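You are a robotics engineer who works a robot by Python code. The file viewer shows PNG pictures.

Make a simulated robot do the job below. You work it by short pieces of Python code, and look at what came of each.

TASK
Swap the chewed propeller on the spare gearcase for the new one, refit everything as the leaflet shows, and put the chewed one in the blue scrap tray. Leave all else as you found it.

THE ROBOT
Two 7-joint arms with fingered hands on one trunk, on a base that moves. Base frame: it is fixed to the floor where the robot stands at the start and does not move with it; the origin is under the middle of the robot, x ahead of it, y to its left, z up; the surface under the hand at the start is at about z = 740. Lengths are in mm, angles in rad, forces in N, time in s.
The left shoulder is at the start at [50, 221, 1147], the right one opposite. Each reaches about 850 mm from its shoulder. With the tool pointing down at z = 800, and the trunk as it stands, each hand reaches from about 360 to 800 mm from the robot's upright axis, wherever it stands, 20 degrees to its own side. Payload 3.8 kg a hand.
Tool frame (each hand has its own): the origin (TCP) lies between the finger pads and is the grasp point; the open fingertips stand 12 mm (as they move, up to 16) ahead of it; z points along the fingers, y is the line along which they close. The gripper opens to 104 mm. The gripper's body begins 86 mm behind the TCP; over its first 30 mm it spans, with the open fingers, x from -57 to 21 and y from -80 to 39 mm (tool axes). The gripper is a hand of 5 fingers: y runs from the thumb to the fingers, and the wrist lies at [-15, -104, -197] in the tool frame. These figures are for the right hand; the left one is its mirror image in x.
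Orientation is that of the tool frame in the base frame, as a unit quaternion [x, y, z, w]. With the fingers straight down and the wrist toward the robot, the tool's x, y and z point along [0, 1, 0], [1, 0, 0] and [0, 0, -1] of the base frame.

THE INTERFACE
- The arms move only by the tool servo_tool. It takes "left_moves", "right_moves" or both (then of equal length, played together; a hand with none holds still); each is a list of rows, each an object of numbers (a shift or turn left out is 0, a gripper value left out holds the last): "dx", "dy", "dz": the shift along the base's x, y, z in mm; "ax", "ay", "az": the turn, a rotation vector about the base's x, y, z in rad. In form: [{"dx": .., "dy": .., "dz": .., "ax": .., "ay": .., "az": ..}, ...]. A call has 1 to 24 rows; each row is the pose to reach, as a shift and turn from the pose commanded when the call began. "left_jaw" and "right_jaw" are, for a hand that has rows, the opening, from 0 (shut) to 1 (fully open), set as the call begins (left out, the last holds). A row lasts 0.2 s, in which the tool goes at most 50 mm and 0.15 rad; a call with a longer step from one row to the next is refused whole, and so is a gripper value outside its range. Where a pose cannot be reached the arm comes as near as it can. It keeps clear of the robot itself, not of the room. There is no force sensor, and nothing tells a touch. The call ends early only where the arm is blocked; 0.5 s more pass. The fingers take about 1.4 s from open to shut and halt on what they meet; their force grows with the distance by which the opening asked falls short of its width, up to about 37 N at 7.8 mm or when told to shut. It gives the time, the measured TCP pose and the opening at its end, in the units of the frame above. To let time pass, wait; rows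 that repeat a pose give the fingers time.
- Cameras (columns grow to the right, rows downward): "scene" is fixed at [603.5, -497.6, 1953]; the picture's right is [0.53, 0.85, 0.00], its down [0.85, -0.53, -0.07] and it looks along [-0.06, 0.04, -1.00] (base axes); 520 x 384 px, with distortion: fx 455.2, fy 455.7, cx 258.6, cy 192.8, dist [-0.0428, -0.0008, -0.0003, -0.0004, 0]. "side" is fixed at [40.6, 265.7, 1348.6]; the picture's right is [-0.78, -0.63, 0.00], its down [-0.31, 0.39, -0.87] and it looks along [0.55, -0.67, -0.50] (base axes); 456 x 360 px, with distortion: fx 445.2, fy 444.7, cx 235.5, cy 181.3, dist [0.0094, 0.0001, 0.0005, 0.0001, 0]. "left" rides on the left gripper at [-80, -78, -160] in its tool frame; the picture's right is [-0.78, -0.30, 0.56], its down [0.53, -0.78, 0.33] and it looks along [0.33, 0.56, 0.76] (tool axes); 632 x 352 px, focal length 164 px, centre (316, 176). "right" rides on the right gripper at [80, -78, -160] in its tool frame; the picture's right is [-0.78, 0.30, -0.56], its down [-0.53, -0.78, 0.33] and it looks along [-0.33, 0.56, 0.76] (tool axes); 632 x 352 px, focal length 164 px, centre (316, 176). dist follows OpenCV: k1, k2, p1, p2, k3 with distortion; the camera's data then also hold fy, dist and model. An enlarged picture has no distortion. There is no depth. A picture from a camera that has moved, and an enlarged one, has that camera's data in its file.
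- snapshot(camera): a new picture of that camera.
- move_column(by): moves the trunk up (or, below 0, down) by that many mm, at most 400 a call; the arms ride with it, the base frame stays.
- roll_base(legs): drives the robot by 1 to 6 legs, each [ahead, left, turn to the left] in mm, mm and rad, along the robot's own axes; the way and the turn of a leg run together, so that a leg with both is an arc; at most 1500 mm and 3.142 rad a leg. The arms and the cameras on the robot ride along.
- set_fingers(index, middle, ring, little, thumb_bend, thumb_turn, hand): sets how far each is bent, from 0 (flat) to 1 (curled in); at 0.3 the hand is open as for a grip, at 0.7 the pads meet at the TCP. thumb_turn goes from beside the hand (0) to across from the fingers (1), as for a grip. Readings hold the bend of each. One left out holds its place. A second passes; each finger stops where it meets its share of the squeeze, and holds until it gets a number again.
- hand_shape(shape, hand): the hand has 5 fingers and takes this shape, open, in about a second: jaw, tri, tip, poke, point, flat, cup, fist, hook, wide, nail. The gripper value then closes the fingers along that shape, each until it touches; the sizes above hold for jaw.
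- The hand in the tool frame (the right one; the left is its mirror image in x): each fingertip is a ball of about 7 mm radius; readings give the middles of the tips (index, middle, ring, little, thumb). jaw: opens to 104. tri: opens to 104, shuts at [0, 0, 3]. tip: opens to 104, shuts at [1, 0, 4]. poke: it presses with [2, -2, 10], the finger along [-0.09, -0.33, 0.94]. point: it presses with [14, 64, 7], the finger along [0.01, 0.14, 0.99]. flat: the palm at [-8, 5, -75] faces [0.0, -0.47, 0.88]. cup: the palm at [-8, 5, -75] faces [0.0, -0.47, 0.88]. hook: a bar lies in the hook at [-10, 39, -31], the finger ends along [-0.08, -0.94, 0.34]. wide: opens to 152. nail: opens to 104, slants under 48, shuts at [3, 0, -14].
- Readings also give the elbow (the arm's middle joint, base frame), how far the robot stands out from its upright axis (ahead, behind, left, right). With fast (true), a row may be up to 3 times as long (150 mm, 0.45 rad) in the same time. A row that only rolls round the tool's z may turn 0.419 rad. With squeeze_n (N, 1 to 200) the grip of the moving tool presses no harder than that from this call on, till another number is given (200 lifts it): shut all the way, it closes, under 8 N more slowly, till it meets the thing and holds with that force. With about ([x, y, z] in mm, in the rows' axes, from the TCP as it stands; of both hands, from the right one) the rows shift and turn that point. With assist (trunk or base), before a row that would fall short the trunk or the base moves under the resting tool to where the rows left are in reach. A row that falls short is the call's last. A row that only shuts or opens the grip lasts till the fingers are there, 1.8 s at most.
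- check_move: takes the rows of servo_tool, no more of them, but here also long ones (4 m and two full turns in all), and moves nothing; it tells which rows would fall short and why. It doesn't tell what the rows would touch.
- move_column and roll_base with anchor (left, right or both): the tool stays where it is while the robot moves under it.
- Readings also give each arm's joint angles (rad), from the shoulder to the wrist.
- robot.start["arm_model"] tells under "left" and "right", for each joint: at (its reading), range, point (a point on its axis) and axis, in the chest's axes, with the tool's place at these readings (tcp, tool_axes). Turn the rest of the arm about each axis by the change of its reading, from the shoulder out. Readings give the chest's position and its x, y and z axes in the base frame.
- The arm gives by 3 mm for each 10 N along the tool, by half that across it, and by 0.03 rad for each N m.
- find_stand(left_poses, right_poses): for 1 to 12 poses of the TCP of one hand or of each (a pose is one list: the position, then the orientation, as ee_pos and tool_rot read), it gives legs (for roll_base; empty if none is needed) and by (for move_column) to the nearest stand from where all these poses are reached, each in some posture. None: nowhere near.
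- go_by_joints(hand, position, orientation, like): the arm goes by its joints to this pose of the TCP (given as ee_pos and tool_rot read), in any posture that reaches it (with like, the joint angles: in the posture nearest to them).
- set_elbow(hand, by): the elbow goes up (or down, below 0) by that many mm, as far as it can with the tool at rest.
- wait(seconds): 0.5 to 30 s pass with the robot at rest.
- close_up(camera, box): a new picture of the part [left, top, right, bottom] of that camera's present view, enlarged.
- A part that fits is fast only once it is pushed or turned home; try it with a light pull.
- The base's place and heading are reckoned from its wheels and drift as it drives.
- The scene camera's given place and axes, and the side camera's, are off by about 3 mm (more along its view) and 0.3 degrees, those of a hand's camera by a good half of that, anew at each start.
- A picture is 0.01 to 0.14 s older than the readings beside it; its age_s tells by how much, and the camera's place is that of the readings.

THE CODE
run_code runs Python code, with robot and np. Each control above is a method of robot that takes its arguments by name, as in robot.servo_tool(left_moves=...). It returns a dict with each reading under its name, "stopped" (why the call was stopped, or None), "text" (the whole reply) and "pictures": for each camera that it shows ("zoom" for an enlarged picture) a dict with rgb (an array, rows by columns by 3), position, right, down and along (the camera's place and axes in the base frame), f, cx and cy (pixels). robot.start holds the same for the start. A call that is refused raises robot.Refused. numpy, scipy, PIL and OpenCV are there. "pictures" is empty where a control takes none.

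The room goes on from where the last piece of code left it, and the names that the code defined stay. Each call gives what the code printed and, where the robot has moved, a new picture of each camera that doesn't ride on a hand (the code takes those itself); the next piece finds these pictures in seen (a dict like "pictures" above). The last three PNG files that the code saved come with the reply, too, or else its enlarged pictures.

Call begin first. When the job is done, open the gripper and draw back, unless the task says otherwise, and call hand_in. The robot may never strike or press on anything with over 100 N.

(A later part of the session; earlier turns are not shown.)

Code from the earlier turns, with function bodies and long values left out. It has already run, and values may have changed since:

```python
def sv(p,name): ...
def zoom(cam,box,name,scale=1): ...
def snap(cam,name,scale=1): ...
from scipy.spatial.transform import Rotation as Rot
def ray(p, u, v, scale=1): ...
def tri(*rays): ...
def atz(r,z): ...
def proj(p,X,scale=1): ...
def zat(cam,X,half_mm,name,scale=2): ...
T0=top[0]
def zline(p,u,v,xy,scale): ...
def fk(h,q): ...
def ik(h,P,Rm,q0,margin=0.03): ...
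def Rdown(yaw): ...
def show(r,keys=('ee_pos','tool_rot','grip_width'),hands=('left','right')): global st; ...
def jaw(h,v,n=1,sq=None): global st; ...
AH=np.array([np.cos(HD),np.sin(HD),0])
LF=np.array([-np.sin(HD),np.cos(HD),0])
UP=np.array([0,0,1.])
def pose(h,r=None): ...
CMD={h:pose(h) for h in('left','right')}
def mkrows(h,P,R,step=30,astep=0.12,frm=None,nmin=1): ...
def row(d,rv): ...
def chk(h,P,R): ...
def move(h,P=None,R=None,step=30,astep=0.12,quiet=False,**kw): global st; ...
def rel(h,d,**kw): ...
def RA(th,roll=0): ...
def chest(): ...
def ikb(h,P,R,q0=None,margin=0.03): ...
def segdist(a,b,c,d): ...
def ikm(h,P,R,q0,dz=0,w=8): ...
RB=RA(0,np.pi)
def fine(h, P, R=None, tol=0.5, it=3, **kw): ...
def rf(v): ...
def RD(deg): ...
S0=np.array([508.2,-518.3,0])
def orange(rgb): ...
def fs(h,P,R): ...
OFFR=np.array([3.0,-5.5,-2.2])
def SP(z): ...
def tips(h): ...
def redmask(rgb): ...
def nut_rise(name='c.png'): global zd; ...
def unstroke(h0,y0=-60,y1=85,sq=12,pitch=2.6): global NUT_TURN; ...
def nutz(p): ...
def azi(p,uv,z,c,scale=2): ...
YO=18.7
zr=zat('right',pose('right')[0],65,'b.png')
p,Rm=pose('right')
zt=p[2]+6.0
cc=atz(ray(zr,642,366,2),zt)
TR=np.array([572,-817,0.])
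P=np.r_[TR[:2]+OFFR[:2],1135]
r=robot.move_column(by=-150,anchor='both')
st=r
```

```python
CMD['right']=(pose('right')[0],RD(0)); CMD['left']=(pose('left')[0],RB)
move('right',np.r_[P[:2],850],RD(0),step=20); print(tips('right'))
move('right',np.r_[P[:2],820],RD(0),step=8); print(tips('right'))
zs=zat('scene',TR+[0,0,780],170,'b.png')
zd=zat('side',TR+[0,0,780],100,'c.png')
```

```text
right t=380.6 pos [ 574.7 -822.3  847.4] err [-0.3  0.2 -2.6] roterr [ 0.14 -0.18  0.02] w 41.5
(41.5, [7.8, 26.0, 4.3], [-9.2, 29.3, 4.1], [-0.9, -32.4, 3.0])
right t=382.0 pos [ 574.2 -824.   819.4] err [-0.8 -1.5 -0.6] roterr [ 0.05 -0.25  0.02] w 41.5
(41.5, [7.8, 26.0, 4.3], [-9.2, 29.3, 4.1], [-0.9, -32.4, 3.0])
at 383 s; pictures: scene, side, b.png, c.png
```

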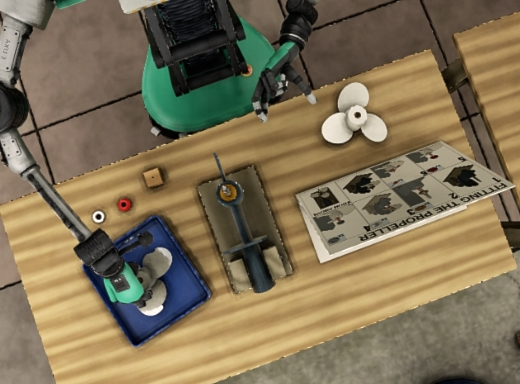

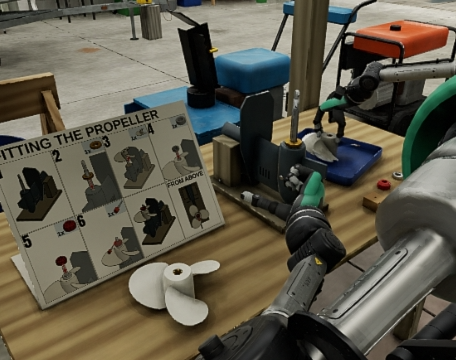

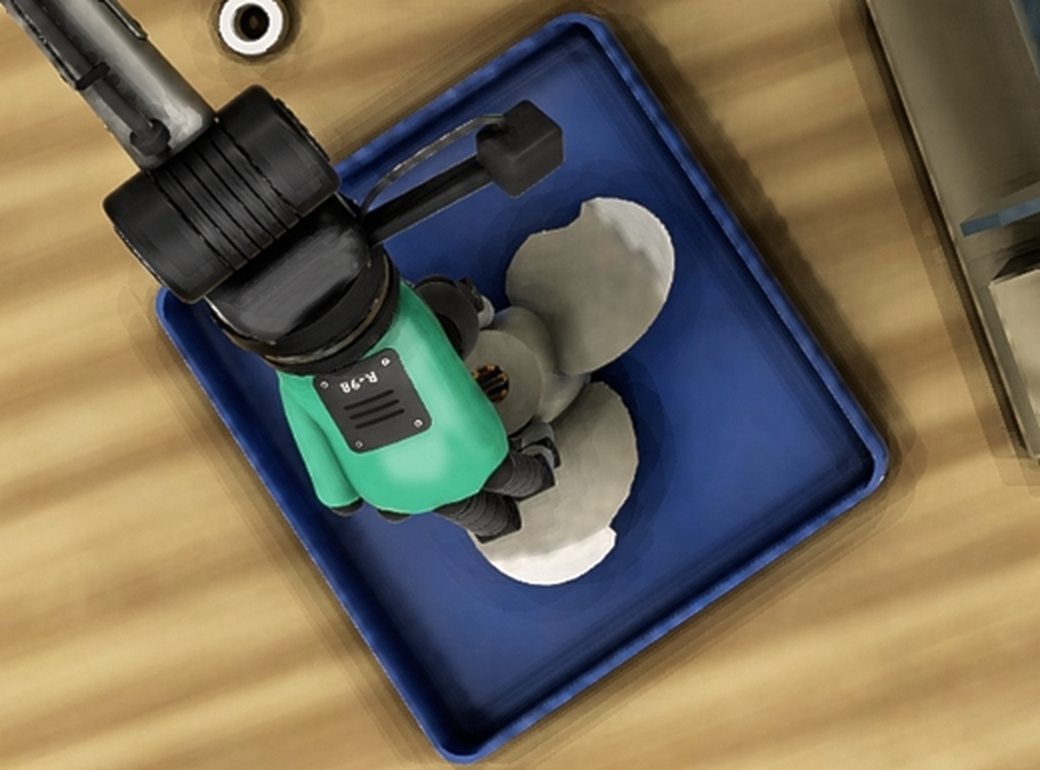

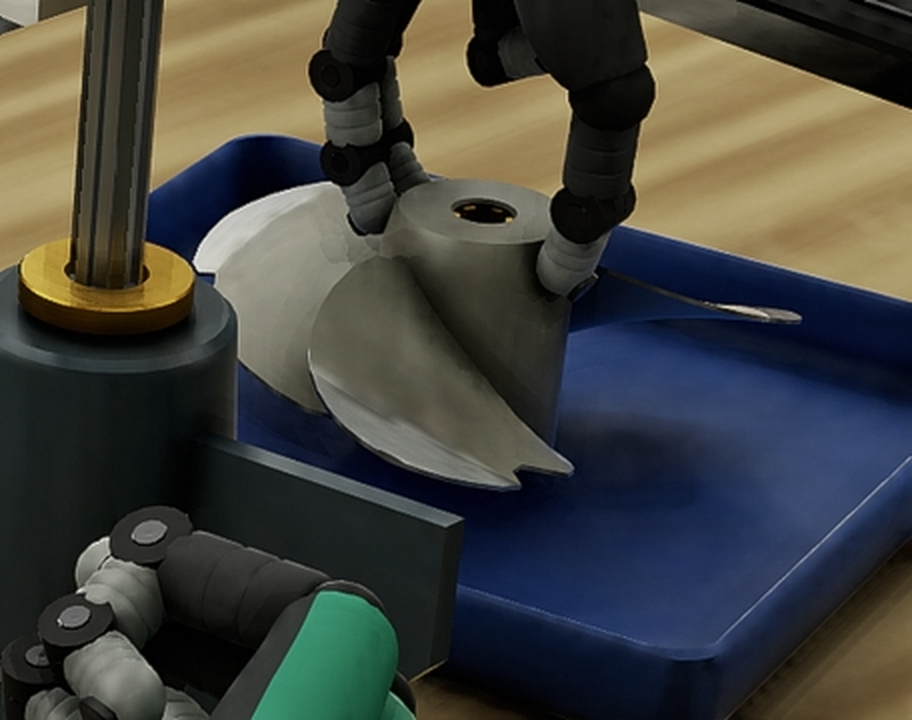

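```python
for z in (815,812,809,806,803):
    move('right',np.r_[P[:2],z],RD(0),step=2)
    if pose('right')[0][2]-z>1.6: break
print(tips('right'))
zd=zat('side',TR+[0,0,780],100,'a.png')
OLD_PLACE=pose('right')[0]
jaw('right',0.68); print(tips('right'),st['right_ee_pos'])
rel('right',60*UP,step=10)
zd=zat('side',TR+[0,0,780],100,'c.png')
```

```text
right t=385.7 pos [ 574.4 -823.9  815.1] err [-0.6 -1.4  0.1] roterr [ 0.14 -0.18  0.02] w 40.8
right t=386.7 pos [ 573.1 -822.   811.6] err [-1.9  0.5 -0.4] roterr [-0.11 -0.23  0.02] w 41.1
right t=387.3 pos [ 573.1 -821.7  811.1] err [-1.9  0.8  2.1] roterr [-0.18 -0.14 -0.14] w 41.2
(41.2, [7.8, 26.0, 4.3], [-9.0, 27.8, 4.5], [0.1, -32.8, 2.9])
(70.2, [9.1, 42.6, 4.1], [-8.5, 42.2, 3.6], [-0.8, -43.9, 3.1]) [573.7, -822.7, 808.2]
right t=391.8 pos [ 573.3 -823.9  868.8] err [-1.7 -1.4 -0.2] roterr [0.   0.   0.02] w 70.2
at 392 s; pictures: scene, side, a.png, c.png
```

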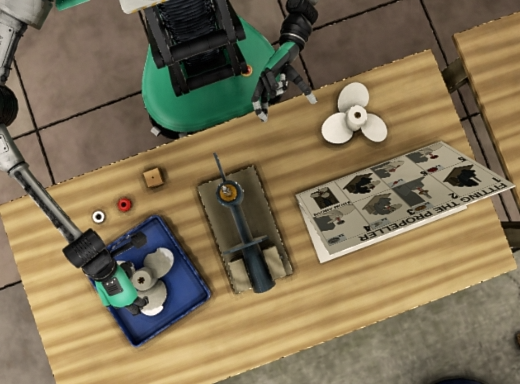

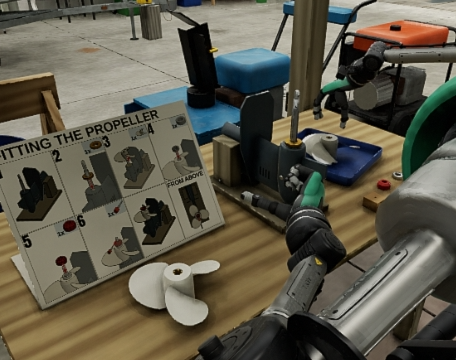

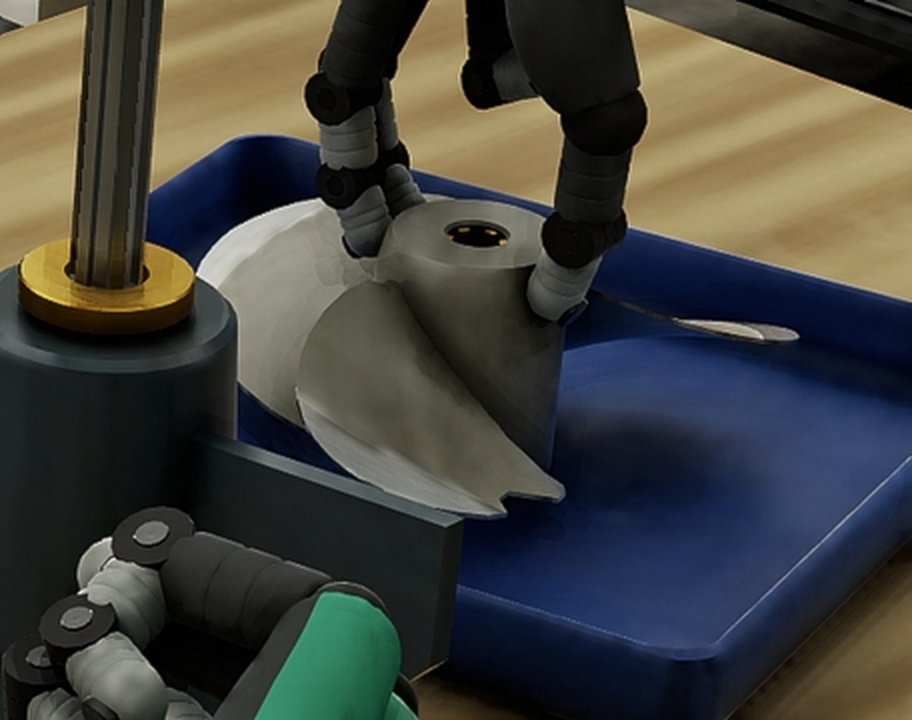

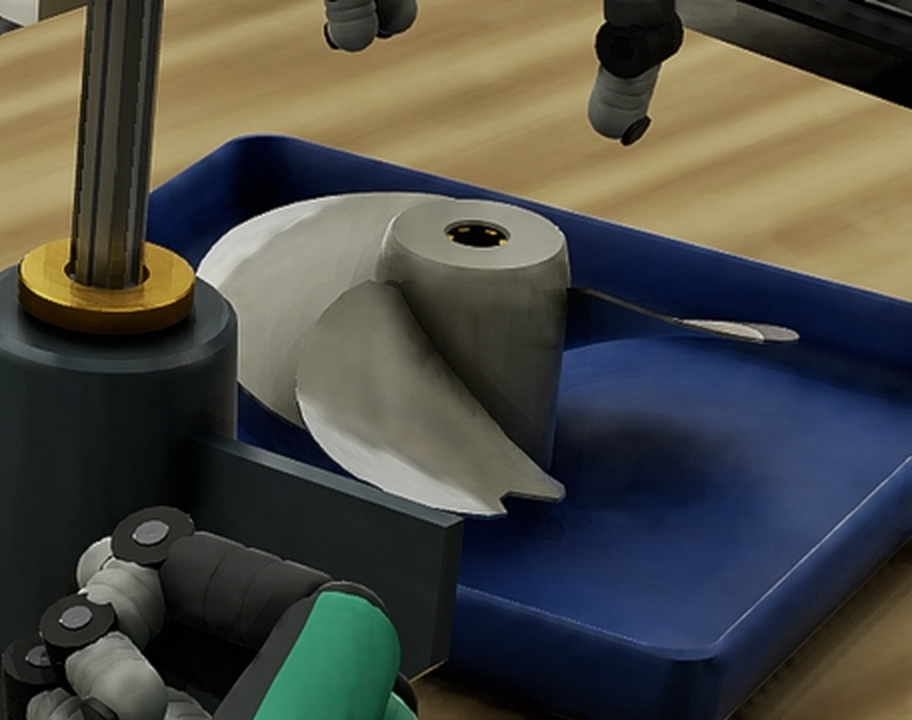

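```python
move('right',np.array([500,-780,1120.]),RD(10),step=35)
PL=np.array([270,60,850.])
rel('left',-110*AH+40*LF,step=30)
print(chk('left',PL,RB))
move('left',PL,RB,step=30); print(st['left_elbow'],st['left_joint angles'])
NPC=np.array([501.8,-138.4,816.6]); YN=39.7
for z in (1120,950,807):
    print(z,chk('right',np.r_[NPC[:2]+OFFR[:2],z],RD(YN)).split('\n')[0])
```

```text
right t=396.2 pos [ 500.3 -782.4 1120.1] err [ 0.3 -2.4  0.1] roterr [-0.08  0.08 -0.07] w 70.2
left t=397.1 pos [ 397.  -295.5  943.7] err [ 75.56 -45.84  -0.8 ] roterr [0.02 0.16 0.18] w 96.7
every row is in reach
left fingertips at the last pose, as now bent (base frame): [[336.0, -42.0, 840.0], [337.0, -45.0, 858.0], [293.0, 32.0, 873.0], [286.0, 35.0, 885.0], [359.0, 72.0, 848.0]]
left t=399.9 pos [344.3  14.2 849.2] err [ 74.3 -45.8  -0.8] roterr [-0.18 -0.14 -0.14] w 96.7
[169.9, 119.9, 1191.0] [-0.405, 1.817, -1.047, 1.761, -2.096, -1.607, 1.578]
1120 right hand would fall short: row 1 (row 1: joint 2 at its end (1 is at the shoulder); short by 22.0 mm and 0.017 rad; no clear posture reaches the last pose from here; it does with the base 100.0 mm ahead and 0.0 to the left; it does with the tool turned by [0.244, -0.087, 0.0] rad about the base axes; with assist the robot looks for a place from which the rows are in reach)
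950 right hand would fall short: row 1 (row 1: joint 2 at its end (1 is at the shoulder); short by 9.0 mm and 0.0 rad; the last pose is in reach with the trunk moved by -100.0 mm; with assist the robot looks for a place from which the rows are in reach)
807 right hand would fall short: row 1 (row 1: joint 2 at its end (1 is at the shoulder); short by 21.0 mm and 0.017 rad; the last pose is in reach with the trunk moved by -100.0 mm; with assist the robot looks for a place from which the rows are in reach)
at 400 s; pictures: scene, side
```

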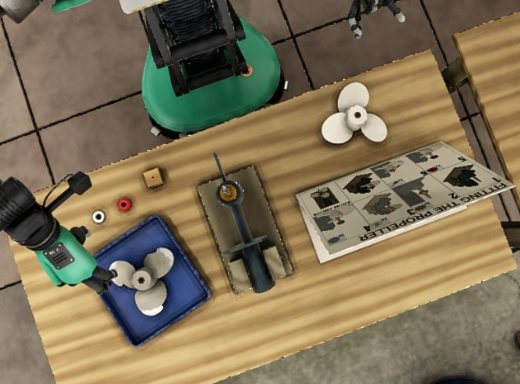

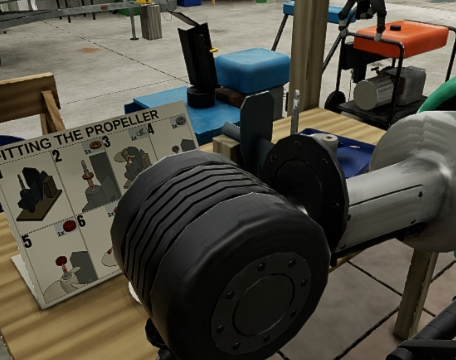

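```python
def move(h,P=None,R=None,step=30,astep=0.12,quiet=False,**kw):
    global st
    p0,R0=CMD[h]
    P=p0 if P is None else np.array(P,float); R=R0 if R is None else R
    d,rv,n=mkrows(h,P,R,step,astep); done=0; ok=True
    while done<n:
        k=min(24,n-done)
        rows=[row(d*i/n,rv*i/n) for i in range(1,k+1)]
        r=robot.servo_tool(**{h+'_moves':rows},**kw); st=r; done+=k
        CMD[h]=(p0+d*done/n,Rot.from_rotvec(rv*done/n).as_matrix()@R0)
        p,Rm=pose(h)
        short=('short' in r['text'])
        if r['stopped'] or short or np.linalg.norm(p-CMD[h][0])>12:
            print('!!',r['stopped'],[l for l in r['text'].split('\n') if 'short' in l or 'block' in l]); CMD[h]=pose(h); ok=False; break
    p,Rm=pose(h)
    if not quiet or not ok: print(h,'t=%.1f'%r['t'],'pos',p,'err',p-P,'roterr',np.degrees(Rot.from_matrix(Rm@R.T).as_rotvec()),'w',r[h+'_grip_width'])
    return ok
def chkp(h,P,R,**kw):
    d,rv,n=mkrows(h,P,R,**kw); n=min(n,24)
    return robot.check_move(**{h+'_moves':[row(d*i/n,rv*i/n) for i in range(1,n+1)]})['text'].split('\n')[0]
def RO(a,l,z):
    x,y,hd=st['robot x, y, heading']
    return np.array([x+a*np.cos(hd)-l*np.sin(hd),y+a*np.sin(hd)+l*np.cos(hd),z])
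CMD['left']=(pose('left')[0],RB)
print(chkp('left',RO(230,450,830),RD(20)))
print(chkp('left',RO(230,450,830),RD(-30)))
```

```text
every row is in reach
left hand would fall short: row 15, 16 (row 15: joint 2, 7 at its end (1 is at the shoulder); short by 2.0 mm and 0.087 rad; another posture of the arm reaches the last pose; with assist the robot looks for a place from which the rows are in reach)
at 402 s; pictures: scene, side
```

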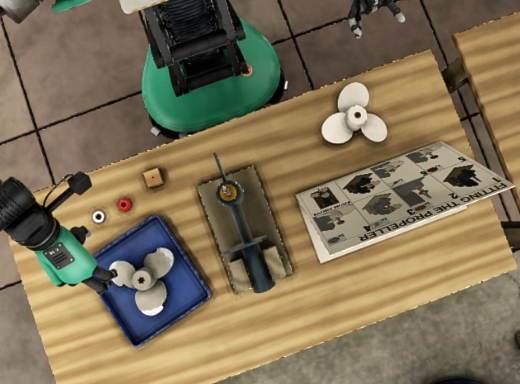

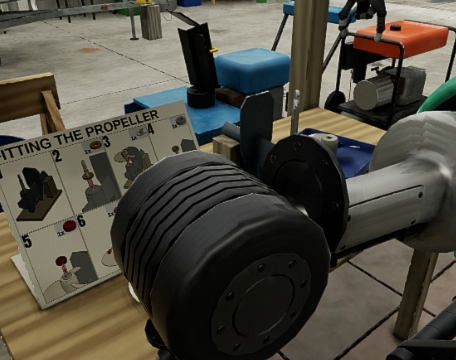

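```python
move('left',RO(230,450,830),RD(20))
print(st['left_elbow'],st['left_joint angles'])
print(chkp('left',RO(180,430,600),RD(20)))
move('left',RO(180,430,600),RD(20))
print(st['left_elbow'],st['left_joint angles'])
r=robot.set_elbow(hand='left',by=-150); st=r
print(st['left_elbow'],st['left_joint angles'],st['stands out'])
```

```text
left t=408.9 pos [303.2  32.2 829.3] err [ 2.29  0.33 -0.7 ] roterr [-0.17  0.15  0.23] w 96.7
[140.1, 58.2, 1347.4] [0.075, 2.382, -1.21, 2.477, -0.67, -0.553, 2.808]
every row is in reach
left t=411.3 pos [249.   22.1 600.5] err [ 1.2 -0.9  0.5] roterr [ 0.08  0.09 -0.1 ] w 96.7
[132.9, 129.2, 1108.5] [0.042, 1.506, -1.388, 1.908, -0.759, -0.791, 2.545]
[-65.1, 78.6, 1045.4] [-1.033, 0.721, 0.197, 1.916, -0.29, -0.34, 1.299] [672.0, 331.0, 498.0, 524.0]
at 414 s; pictures: scene, side
```

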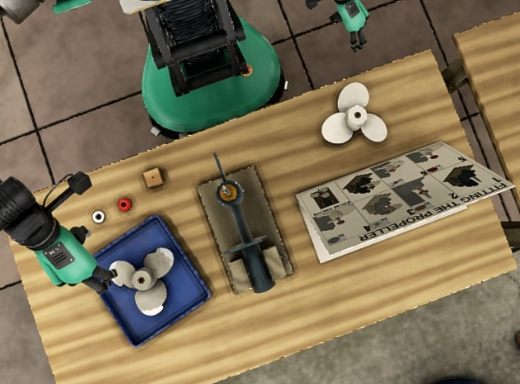

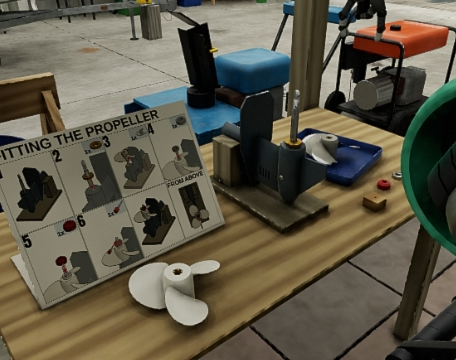

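```python
move('right',np.array([450,-520,1130.]),RD(25),step=35)
move('right',np.array([460,-320,1110.]),RD(YN),step=35)
r=robot.move_column(by=-110); st=r; print(r['stopped'],r['right_ee_pos'],r['left_ee_pos'],r['chest position'],r['chest axes'],r['right_elbow'],r['right_joint angles'])
CMD['right']=(pose('right')[0],RD(YN)); CMD['left']=pose('left')
PN=np.r_[NPC[:2]+OFFR[:2],0]
print(chkp('right',PN+[0,0,900],RD(YN)))
print(chkp('right',PN+[0,0,805],RD(YN)))
```

```text
right t=418.5 pos [ 448.4 -520.2 1127.3] err [-1.6 -0.2 -2.7] roterr [-0.07 -0.09 -0.3 ] w 70.2
right t=420.3 pos [ 461.7 -317.4 1108.3] err [ 1.7  2.6 -1.7] roterr [-0.33  0.34 -0.27] w 70.2
None [458.2, -319.6, 1000.1] [249.3, 23.4, 490.5] [24.9, -370.6, 1051.1] [[0.941, -0.204, -0.27], [0.2119, 0.9773, -0.0001], [0.2639, -0.0571, 0.9629]] [305.9, -651.1, 1023.8] [1.737, 0.072, -1.018, 1.751, 1.035, -1.696, 0.771]
every row is in reach
every row is in reach
at 423 s; pictures: scene, side
```

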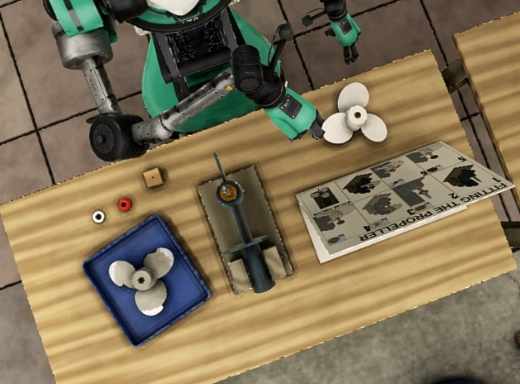

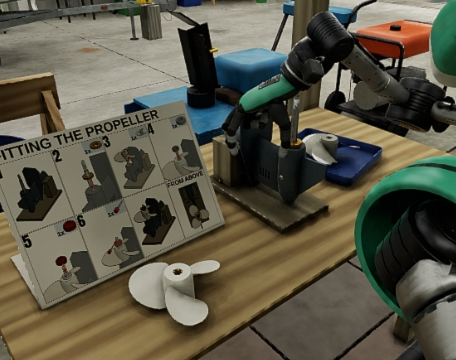

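```python
move('right',PN+[0,0,900],RD(YN),step=25); print(st['right_elbow'])
move('right',PN+[0,0,835],RD(YN),step=15); print(st['right_elbow'],st['chest position'])
zr=zat('right',pose('right')[0]-[0,0,15],65,'b.png')
zd=zat('side',NPC,60,'c.png')
print(tips('right'))
```

```text
right t=426.9 pos [ 505.4 -144.7  899.4] err [ 0.6 -0.8 -0.6] roterr [-0.2   0.12 -0.17] w 70.2
[295.2, -509.5, 1082.8]
right t=428.5 pos [ 505.6 -143.7  834.6] err [ 0.8  0.2 -0.4] roterr [-0.16 -0.04 -0.17] w 70.2
[299.5, -511.3, 1040.9] [26.0, -370.5, 1051.1]
(70.2, [9.1, 42.6, 4.1], [-8.5, 42.2, 3.6], [-0.8, -43.9, 3.1])
at 430 s; pictures: scene, side, b.png, c.png
```

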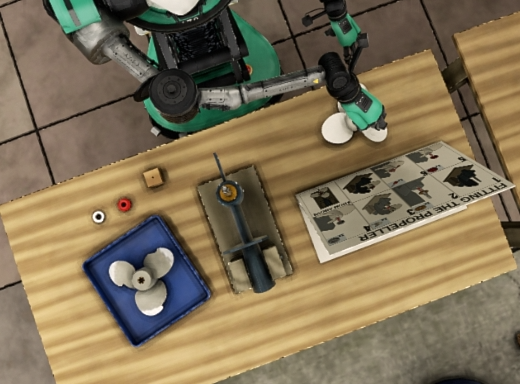

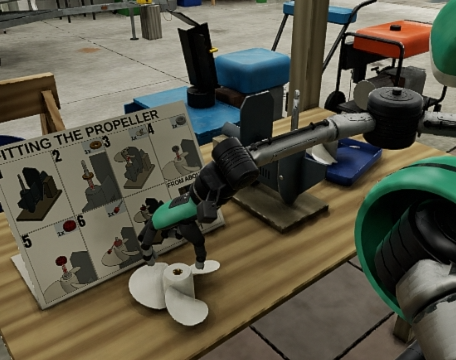

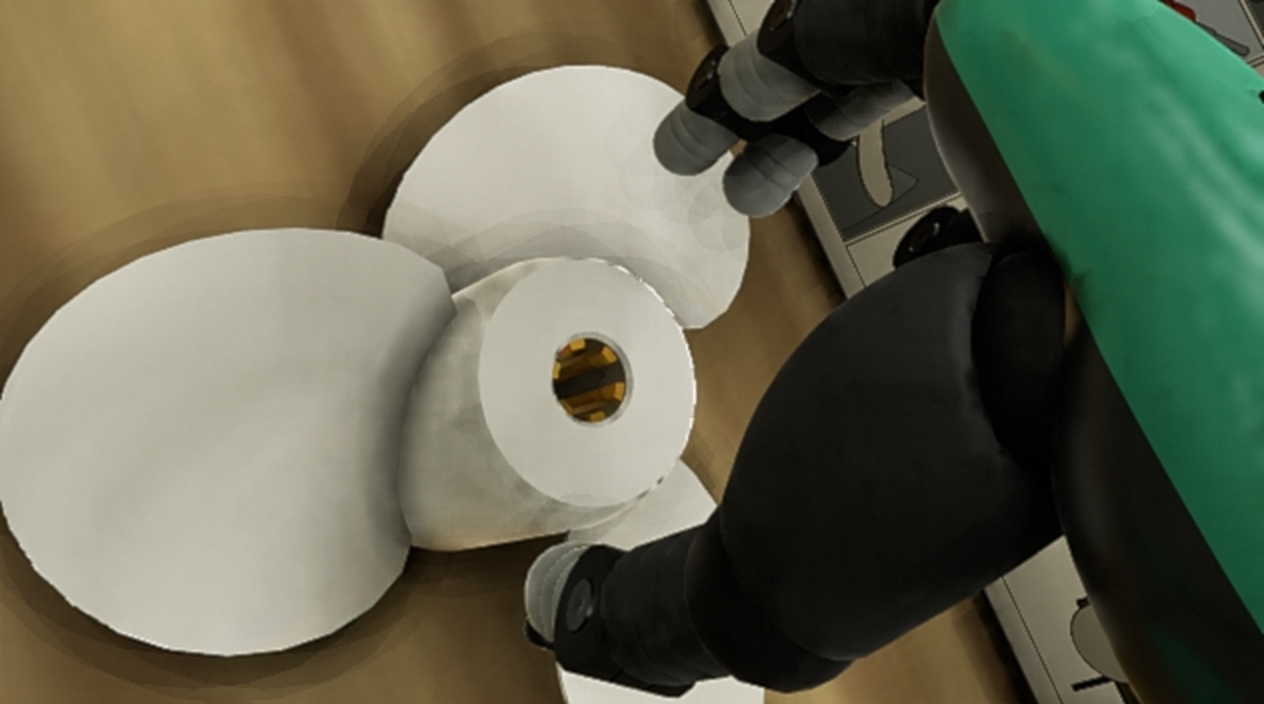

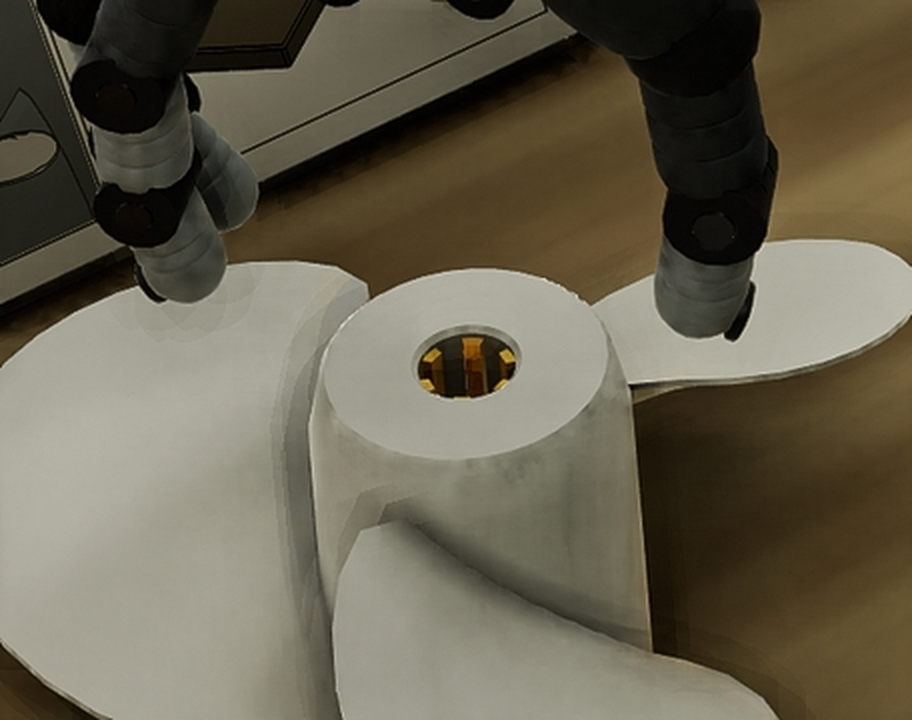

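```python
p,Rm=pose('right'); ft=np.array(st['right_fingertips'])
es=[]
for i,uv,uv2 in [(0,(182,260),(686,143)),(1,(220,190),(757,183)),(4,(699,292),(562,590))]:
    X=p+Rm@ft[i]; o,d=ray(zd,*uv,2); v=X-o; e=v-d*(v@d); es.append(e)
    print(i,'odo-cam perp',e,'| handcam pred',proj(zr,X,2),'seen',uv2)
o,d=ray(zd,468,361,2); 
Xh,e=tri((o+np.mean(es,0),d),ray(zr,593+3,380+5,2)); print(Xh,e,'offset',Xh-NPC,'in tool',Rm.T@(Xh-p))
print([azi(zr,uv,Xh[2]-2,atz(ray(zr,593,380,2),Xh[2])) for uv in [(577,345),(607,355),(619,390),(597,416),(556,372)]])
```

```text
0 odo-cam perp [-1.79 -0.22 -1.58] | handcam pred [692.11 127.87] seen (686, 143)
1 odo-cam perp [-2.03 -0.43 -1.67] | handcam pred [760.75 175.59] seen (757, 183)
4 odo-cam perp [-2.2  -1.27 -0.77] | handcam pred [579.07 587.89] seen (562, 590)
[ 503.63 -146.54  807.46] [1.05, 1.05] offset [ 1.83 -8.14 -9.14] in tool [-1.55 -3.03 27.15]
[(70.1, 7.4), (13.2, 7.0), (311.3, 7.0), (247.8, 6.7), (129.5, 7.1)]
at 430 s; pictures: none, as the robot has not moved
```

```python
Xa=atz(ray(zr,593+8,380-7,2),813.5); Xb=atz((o+np.mean(es,0),d),813.5); print(Xa,Xb,Rm.T@(Xa-p),Rm.T@(Xb-p))
Xh=(Xa+Xb)/2
G=np.r_[Xh[:2]+1.0*RD(YN)[:2,1],806.5]; print(G)
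move('right',G+[0,0,10],RD(YN),step=6)
jaw('right',0.62)
move('right',G,RD(YN),step=3); print(tips('right'))
zr=zat('right',pose('right')[0],65,'b.png')
zd=zat('side',NPC,60,'c.png')
```

```text
[ 501.5  -144.63  813.5 ] [ 499.6  -141.76  813.5 ] [ 1.11 -4.06 21.1 ] [ 4.54 -4.43 21.09]
[ 501.44 -142.73  806.5 ]
right t=432.8 pos [ 501.7 -144.1  814.5] err [ 0.26 -1.37 -2.  ] roterr [-0.16 -0.04 -0.17] w 70.2
right t=434.7 pos [ 502.9 -143.   805.8] err [ 1.46 -0.27 -0.7 ] roterr [-0.16 -0.04 -0.17] w 63.7
(63.7, [9.2, 39.1, 3.7], [-8.6, 39.9, 2.8], [0.3, -39.6, 3.3])
at 436 s; pictures: scene, side, b.png, c.png
```

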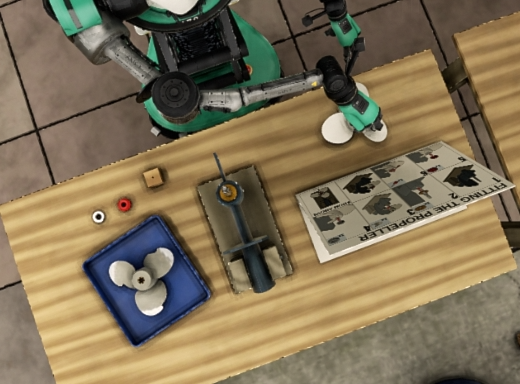

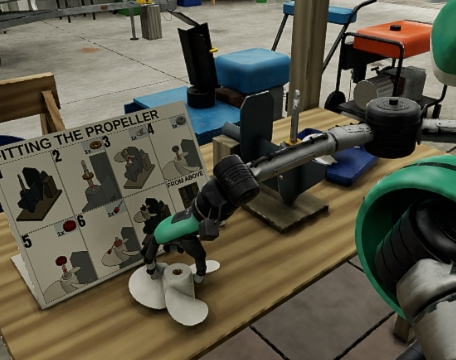

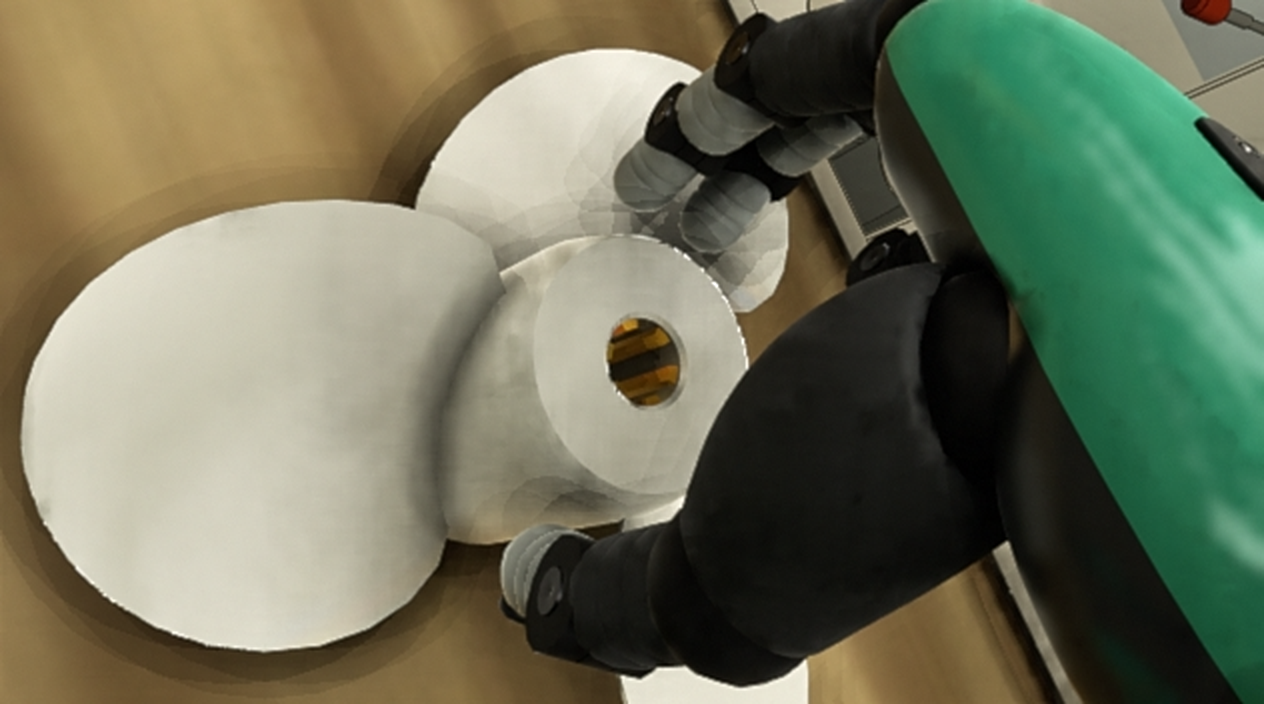

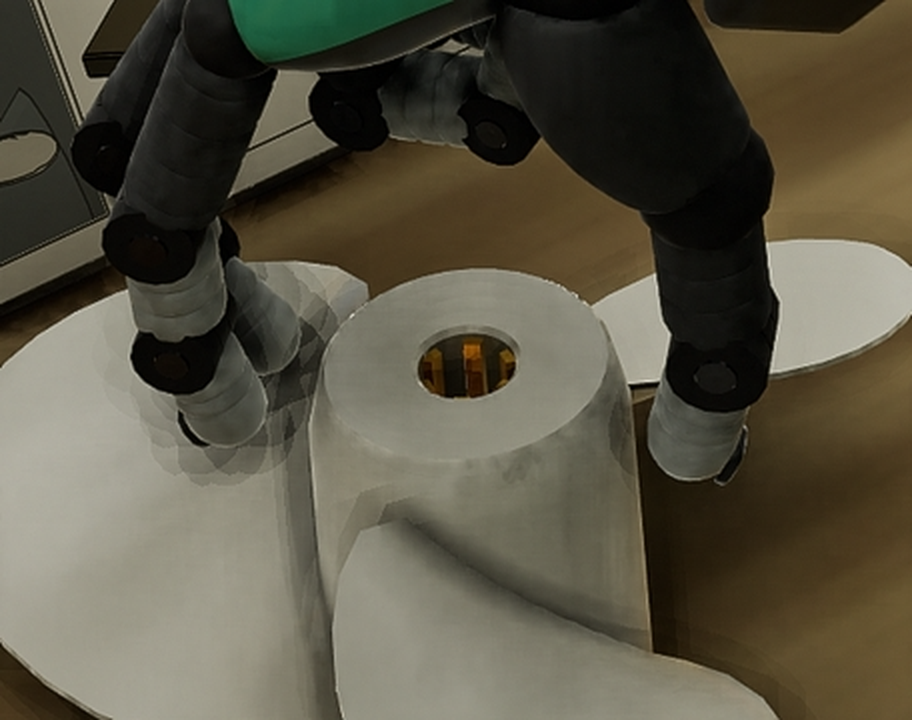

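```python
jaw('right',0.0,sq=18); print(tips('right'),st['right_ee_pos'])
r=robot.wait(seconds=1); st=r; print(tips('right'),st['right_ee_pos'])
rel('right',20*UP,step=3); print(tips('right'))
r=robot.wait(seconds=1); st=r; print(tips('right'),st['right_ee_pos'])
zr=zat('right',pose('right')[0],65,'b.png')
zd=zat('side',NPC+[0,0,-10],90,'c.png')
```

```text
(47.1, [9.4, 29.6, 3.4], [-8.9, 30.2, 2.7], [0.5, -32.2, 2.9]) [502.5, -142.8, 806.1]
(45.0, [9.6, 28.3, 4.0], [-8.9, 30.2, 2.7], [1.1, -31.6, 3.5]) [502.6, -143.2, 806.3]
right t=442.0 pos [ 503.4 -142.8  825.7] err [ 1.96 -0.07 -0.8 ] roterr [-0.06 -0.1  -0.17] w 44.0
(44.0, [9.6, 28.3, 4.0], [-8.2, 29.3, 4.1], [-0.3, -33.1, 3.0])
(44.0, [9.6, 28.3, 4.0], [-8.2, 29.3, 4.1], [-0.3, -33.1, 3.0]) [503.5, -142.8, 825.6]
at 444 s; pictures: scene, side, b.png, c.png
```

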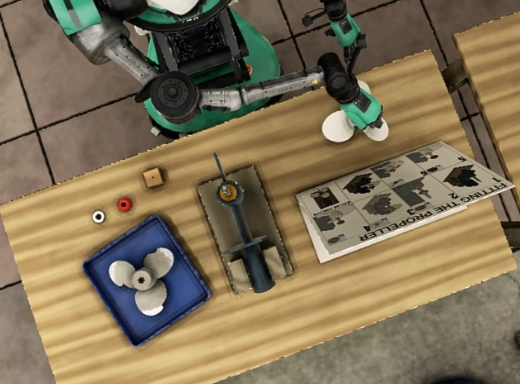

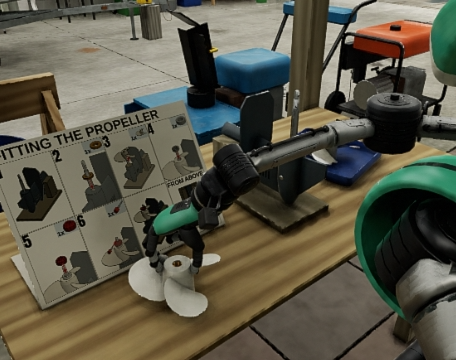

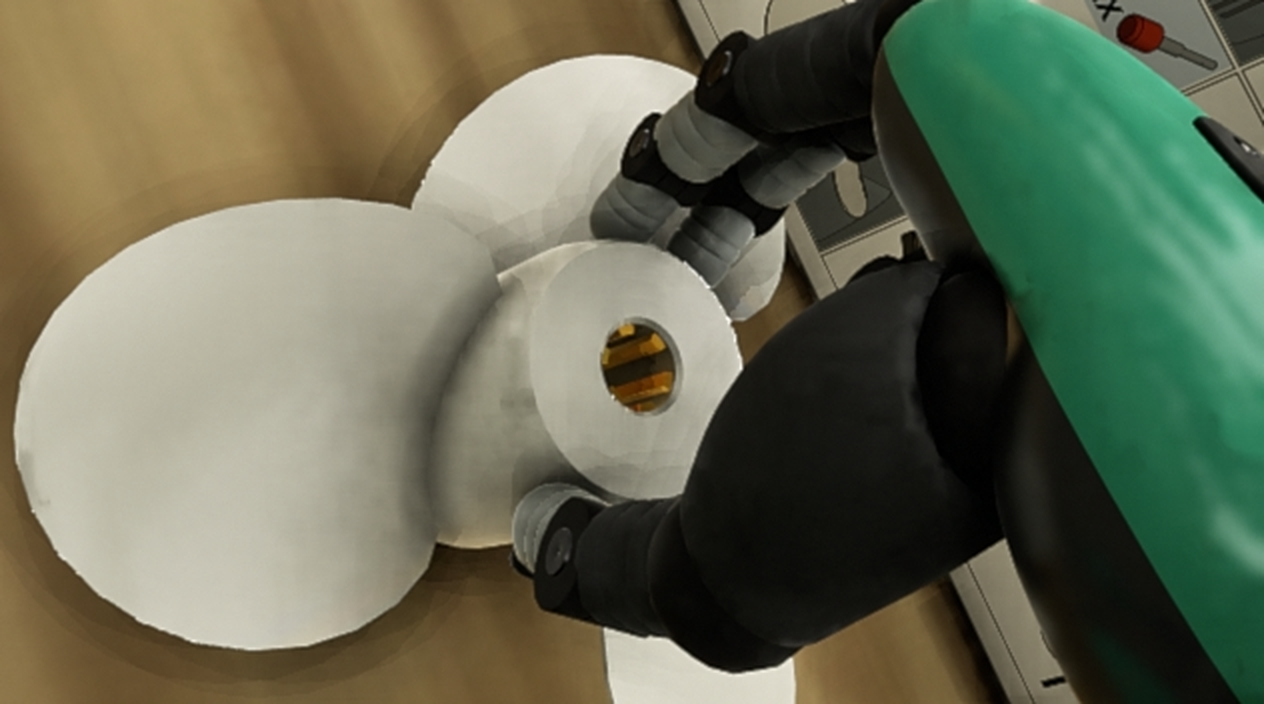

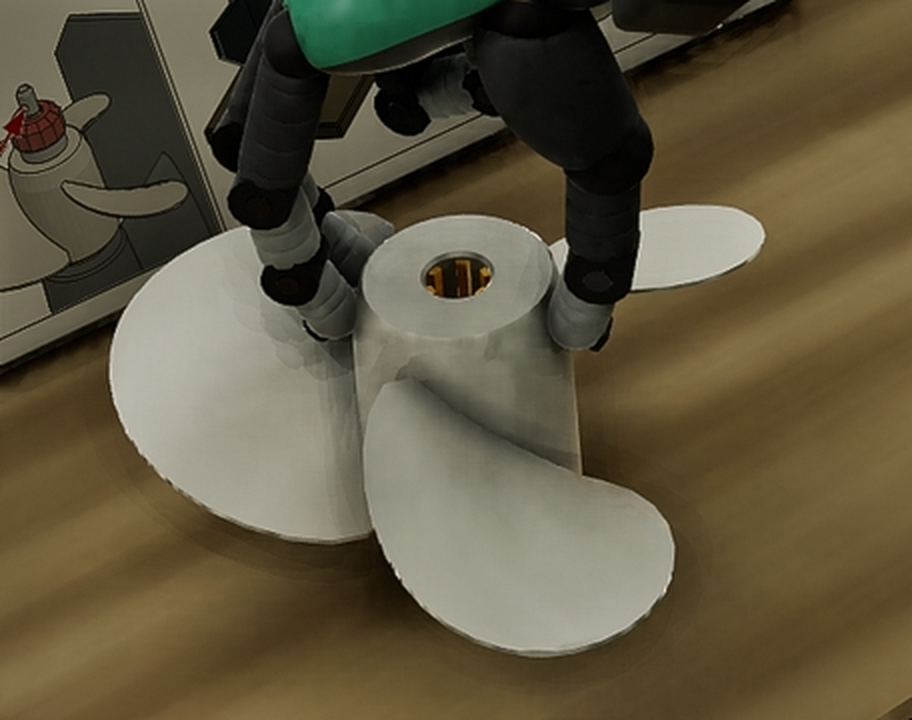

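```python
move('right',np.array([490,-150,900.]),RD(YN),step=15); print(tips('right'))
move('right',np.array([470,-300,920.]),RD(YO+8),step=20,astep=0.05); print(tips('right'),st['right_elbow'])
r=robot.move_column(by=260); st=r; print(r['stopped'],r['right_ee_pos'],r['right_tool_rot'],r['left_ee_pos'],r['chest position'],r['right_elbow'],tips('right'))
CMD['right']=pose('right'); CMD['left']=pose('left')
print(chkp('right',SP(1145),RD(YO)))
```

```text
right t=447.5 pos [ 492.3 -149.7  899. ] err [ 2.3  0.3 -1. ] roterr [-0.06 -0.1  -0.17] w 43.9
(43.9, [8.8, 28.1, 4.0], [-8.5, 29.2, 4.0], [-0.3, -33.1, 3.0])
right t=449.6 pos [ 470.3 -300.8  916. ] err [ 0.3 -0.8 -4. ] roterr [ 0.09 -0.07 -0.28] w 44.3
(44.3, [8.8, 28.1, 4.0], [-8.5, 29.2, 4.0], [-0.3, -33.1, 3.0]) [295.1, -659.4, 1092.4]
None [471.8, -302.1, 1177.3] [0.613, 0.79, -0.002, -0.002] [249.2, 24.1, 748.8] [-46.6, -353.6, 1321.4] [228.6, -620.5, 1266.6] (44.2, [8.8, 28.1, 4.0], [-9.0, 29.0, 4.3], [-0.4, -32.1, 2.8])
every row is in reach
at 454 s; pictures: scene, side
```

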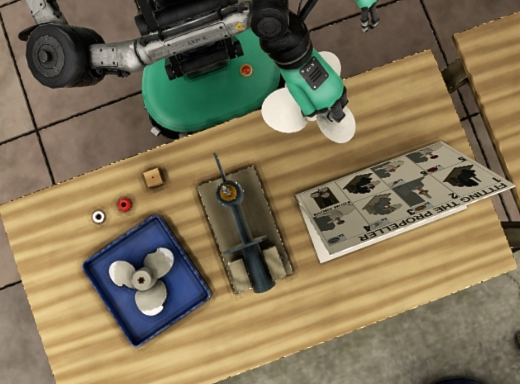

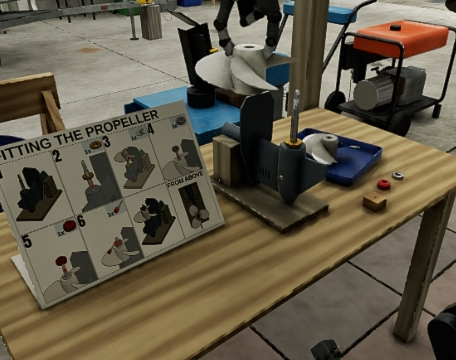

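```python
XY=np.array([510.9,-523.2])
move('right',np.r_[XY,1160],RD(YO),step=20,astep=0.05)
move('right',np.r_[XY,1117],RD(YO),step=8); print(tips('right'))
zd=zat('side',S0+[0,0,1085],60,'c.png')
zs=zat('scene',S0+[0,0,1100],100,'a.png')
zr=zat('right',pose('right')[0],65,'b.png')
print(proj(zd,T0,2),proj(zd,T0+[0,0,10],2),proj(zd,T0+[0,0,77],2))
```

```text
right t=458.8 pos [ 511.  -523.5 1162.1] err [ 0.1 -0.3  2.1] roterr [0.16 0.01 0.39] w 43.9
right t=460.5 pos [ 509.2 -521.4 1118.3] err [-1.7  1.8  1.3] roterr [0.16 0.01 0.39] w 43.9
(43.9, [8.8, 28.1, 4.0], [-9.0, 29.0, 4.3], [-0.4, -32.1, 2.8])
[446.95 567.84] [450.99 511.16] [479.23 115.12]
at 462 s; pictures: scene, side, c.png, a.png, b.png
```

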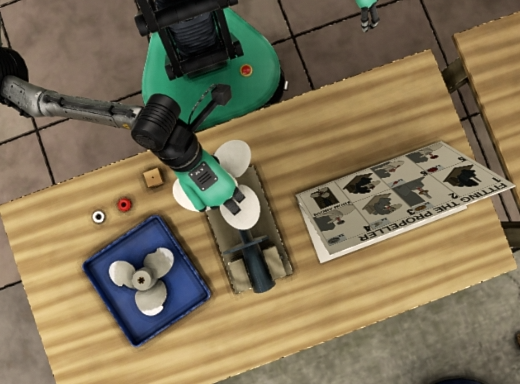

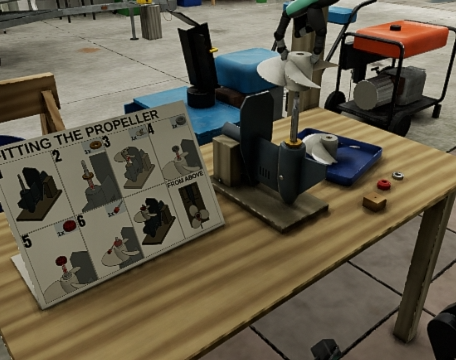

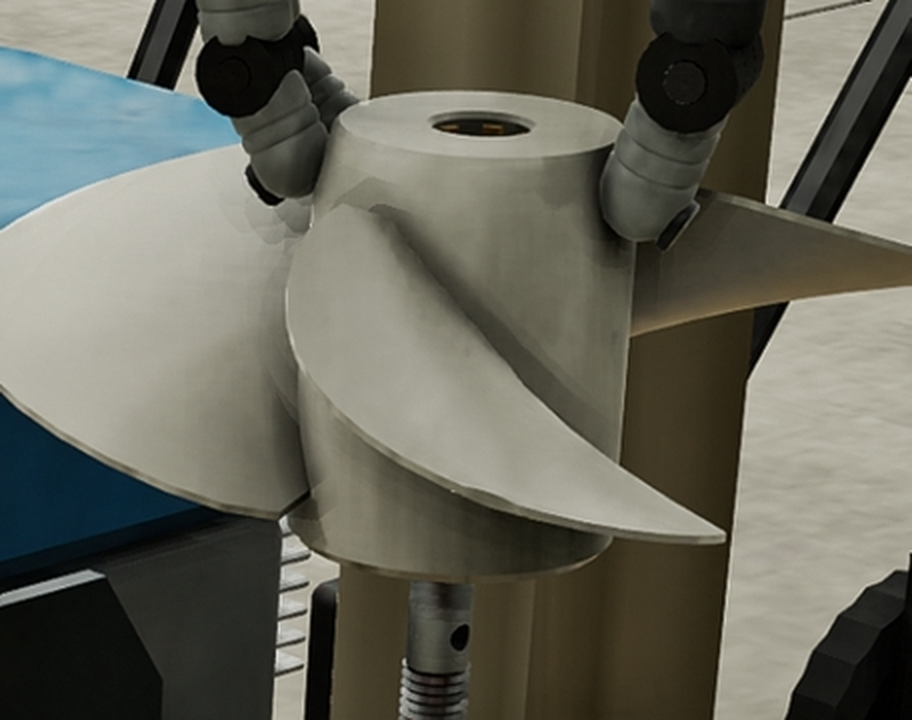

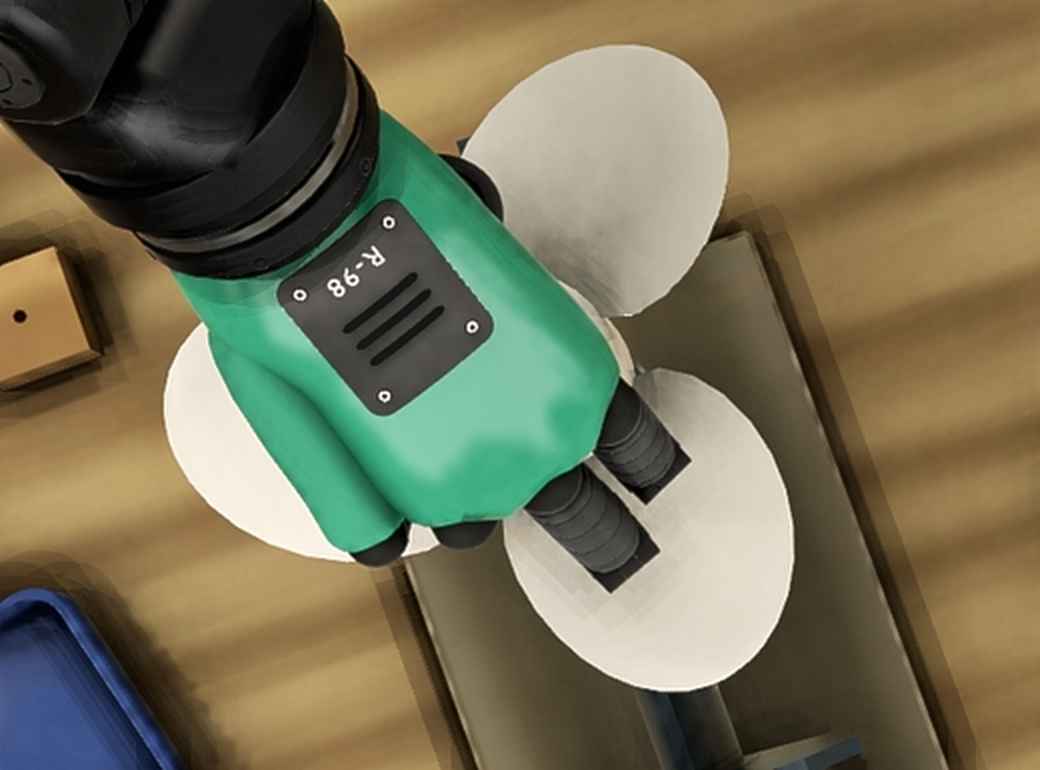

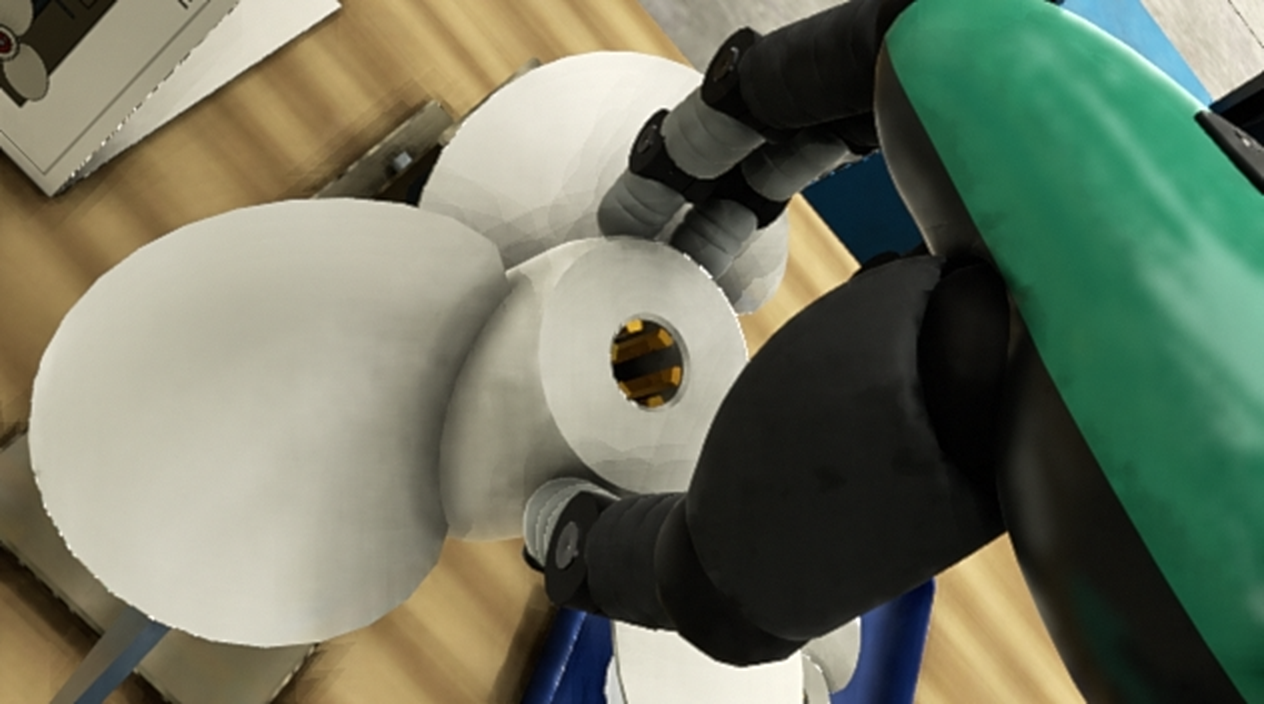

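```python
def descend(h,zs,lag=2.5,step=2):
    for z in zs:
        move(h,np.r_[CMD[h][0][:2],z],None,step=step,quiet=True)
        p=pose(h)[0]; print(z,p,'lag %.1f'%(p[2]-z),tips(h))
        if p[2]-z>lag: return False
    return True
rel('right',[1.0,-1.0,0])
ok=descend('right',[1112,1108,1104,1099,1092])
zd=zat('side',S0+[0,0,1055],70,'c.png')
zr=zat('right',pose('right')[0],65,'b.png')
```

```text
right t=464.5 pos [ 511.5 -522.7 1116.9] err [-0.4  1.5 -0.1] roterr [0.16 0.01 0.39] w 43.9
1112 [ 511.3 -522.9 1112.8] lag 0.8 (43.9, [8.8, 28.1, 4.0], [-9.0, 29.0, 4.3], [-0.4, -32.1, 2.8])
1108 [ 511.  -522.1 1108.4] lag 0.4 (43.9, [8.8, 28.1, 4.0], [-9.0, 29.0, 4.3], [-0.4, -32.1, 2.8])
1104 [ 512.3 -523.  1106.1] lag 2.1 (43.9, [8.8, 28.1, 4.0], [-9.0, 29.0, 4.3], [-0.4, -32.1, 2.8])
1099 [ 511.2 -523.  1098.8] lag -0.2 (43.9, [8.8, 28.1, 4.0], [-9.0, 29.0, 4.3], [-0.4, -32.1, 2.8])
1092 [ 510.6 -522.  1093.1] lag 1.1 (43.9, [8.8, 28.1, 4.0], [-9.0, 29.0, 4.3], [-0.4, -32.1, 2.8])
at 470 s; pictures: scene, side, c.png, b.png
```

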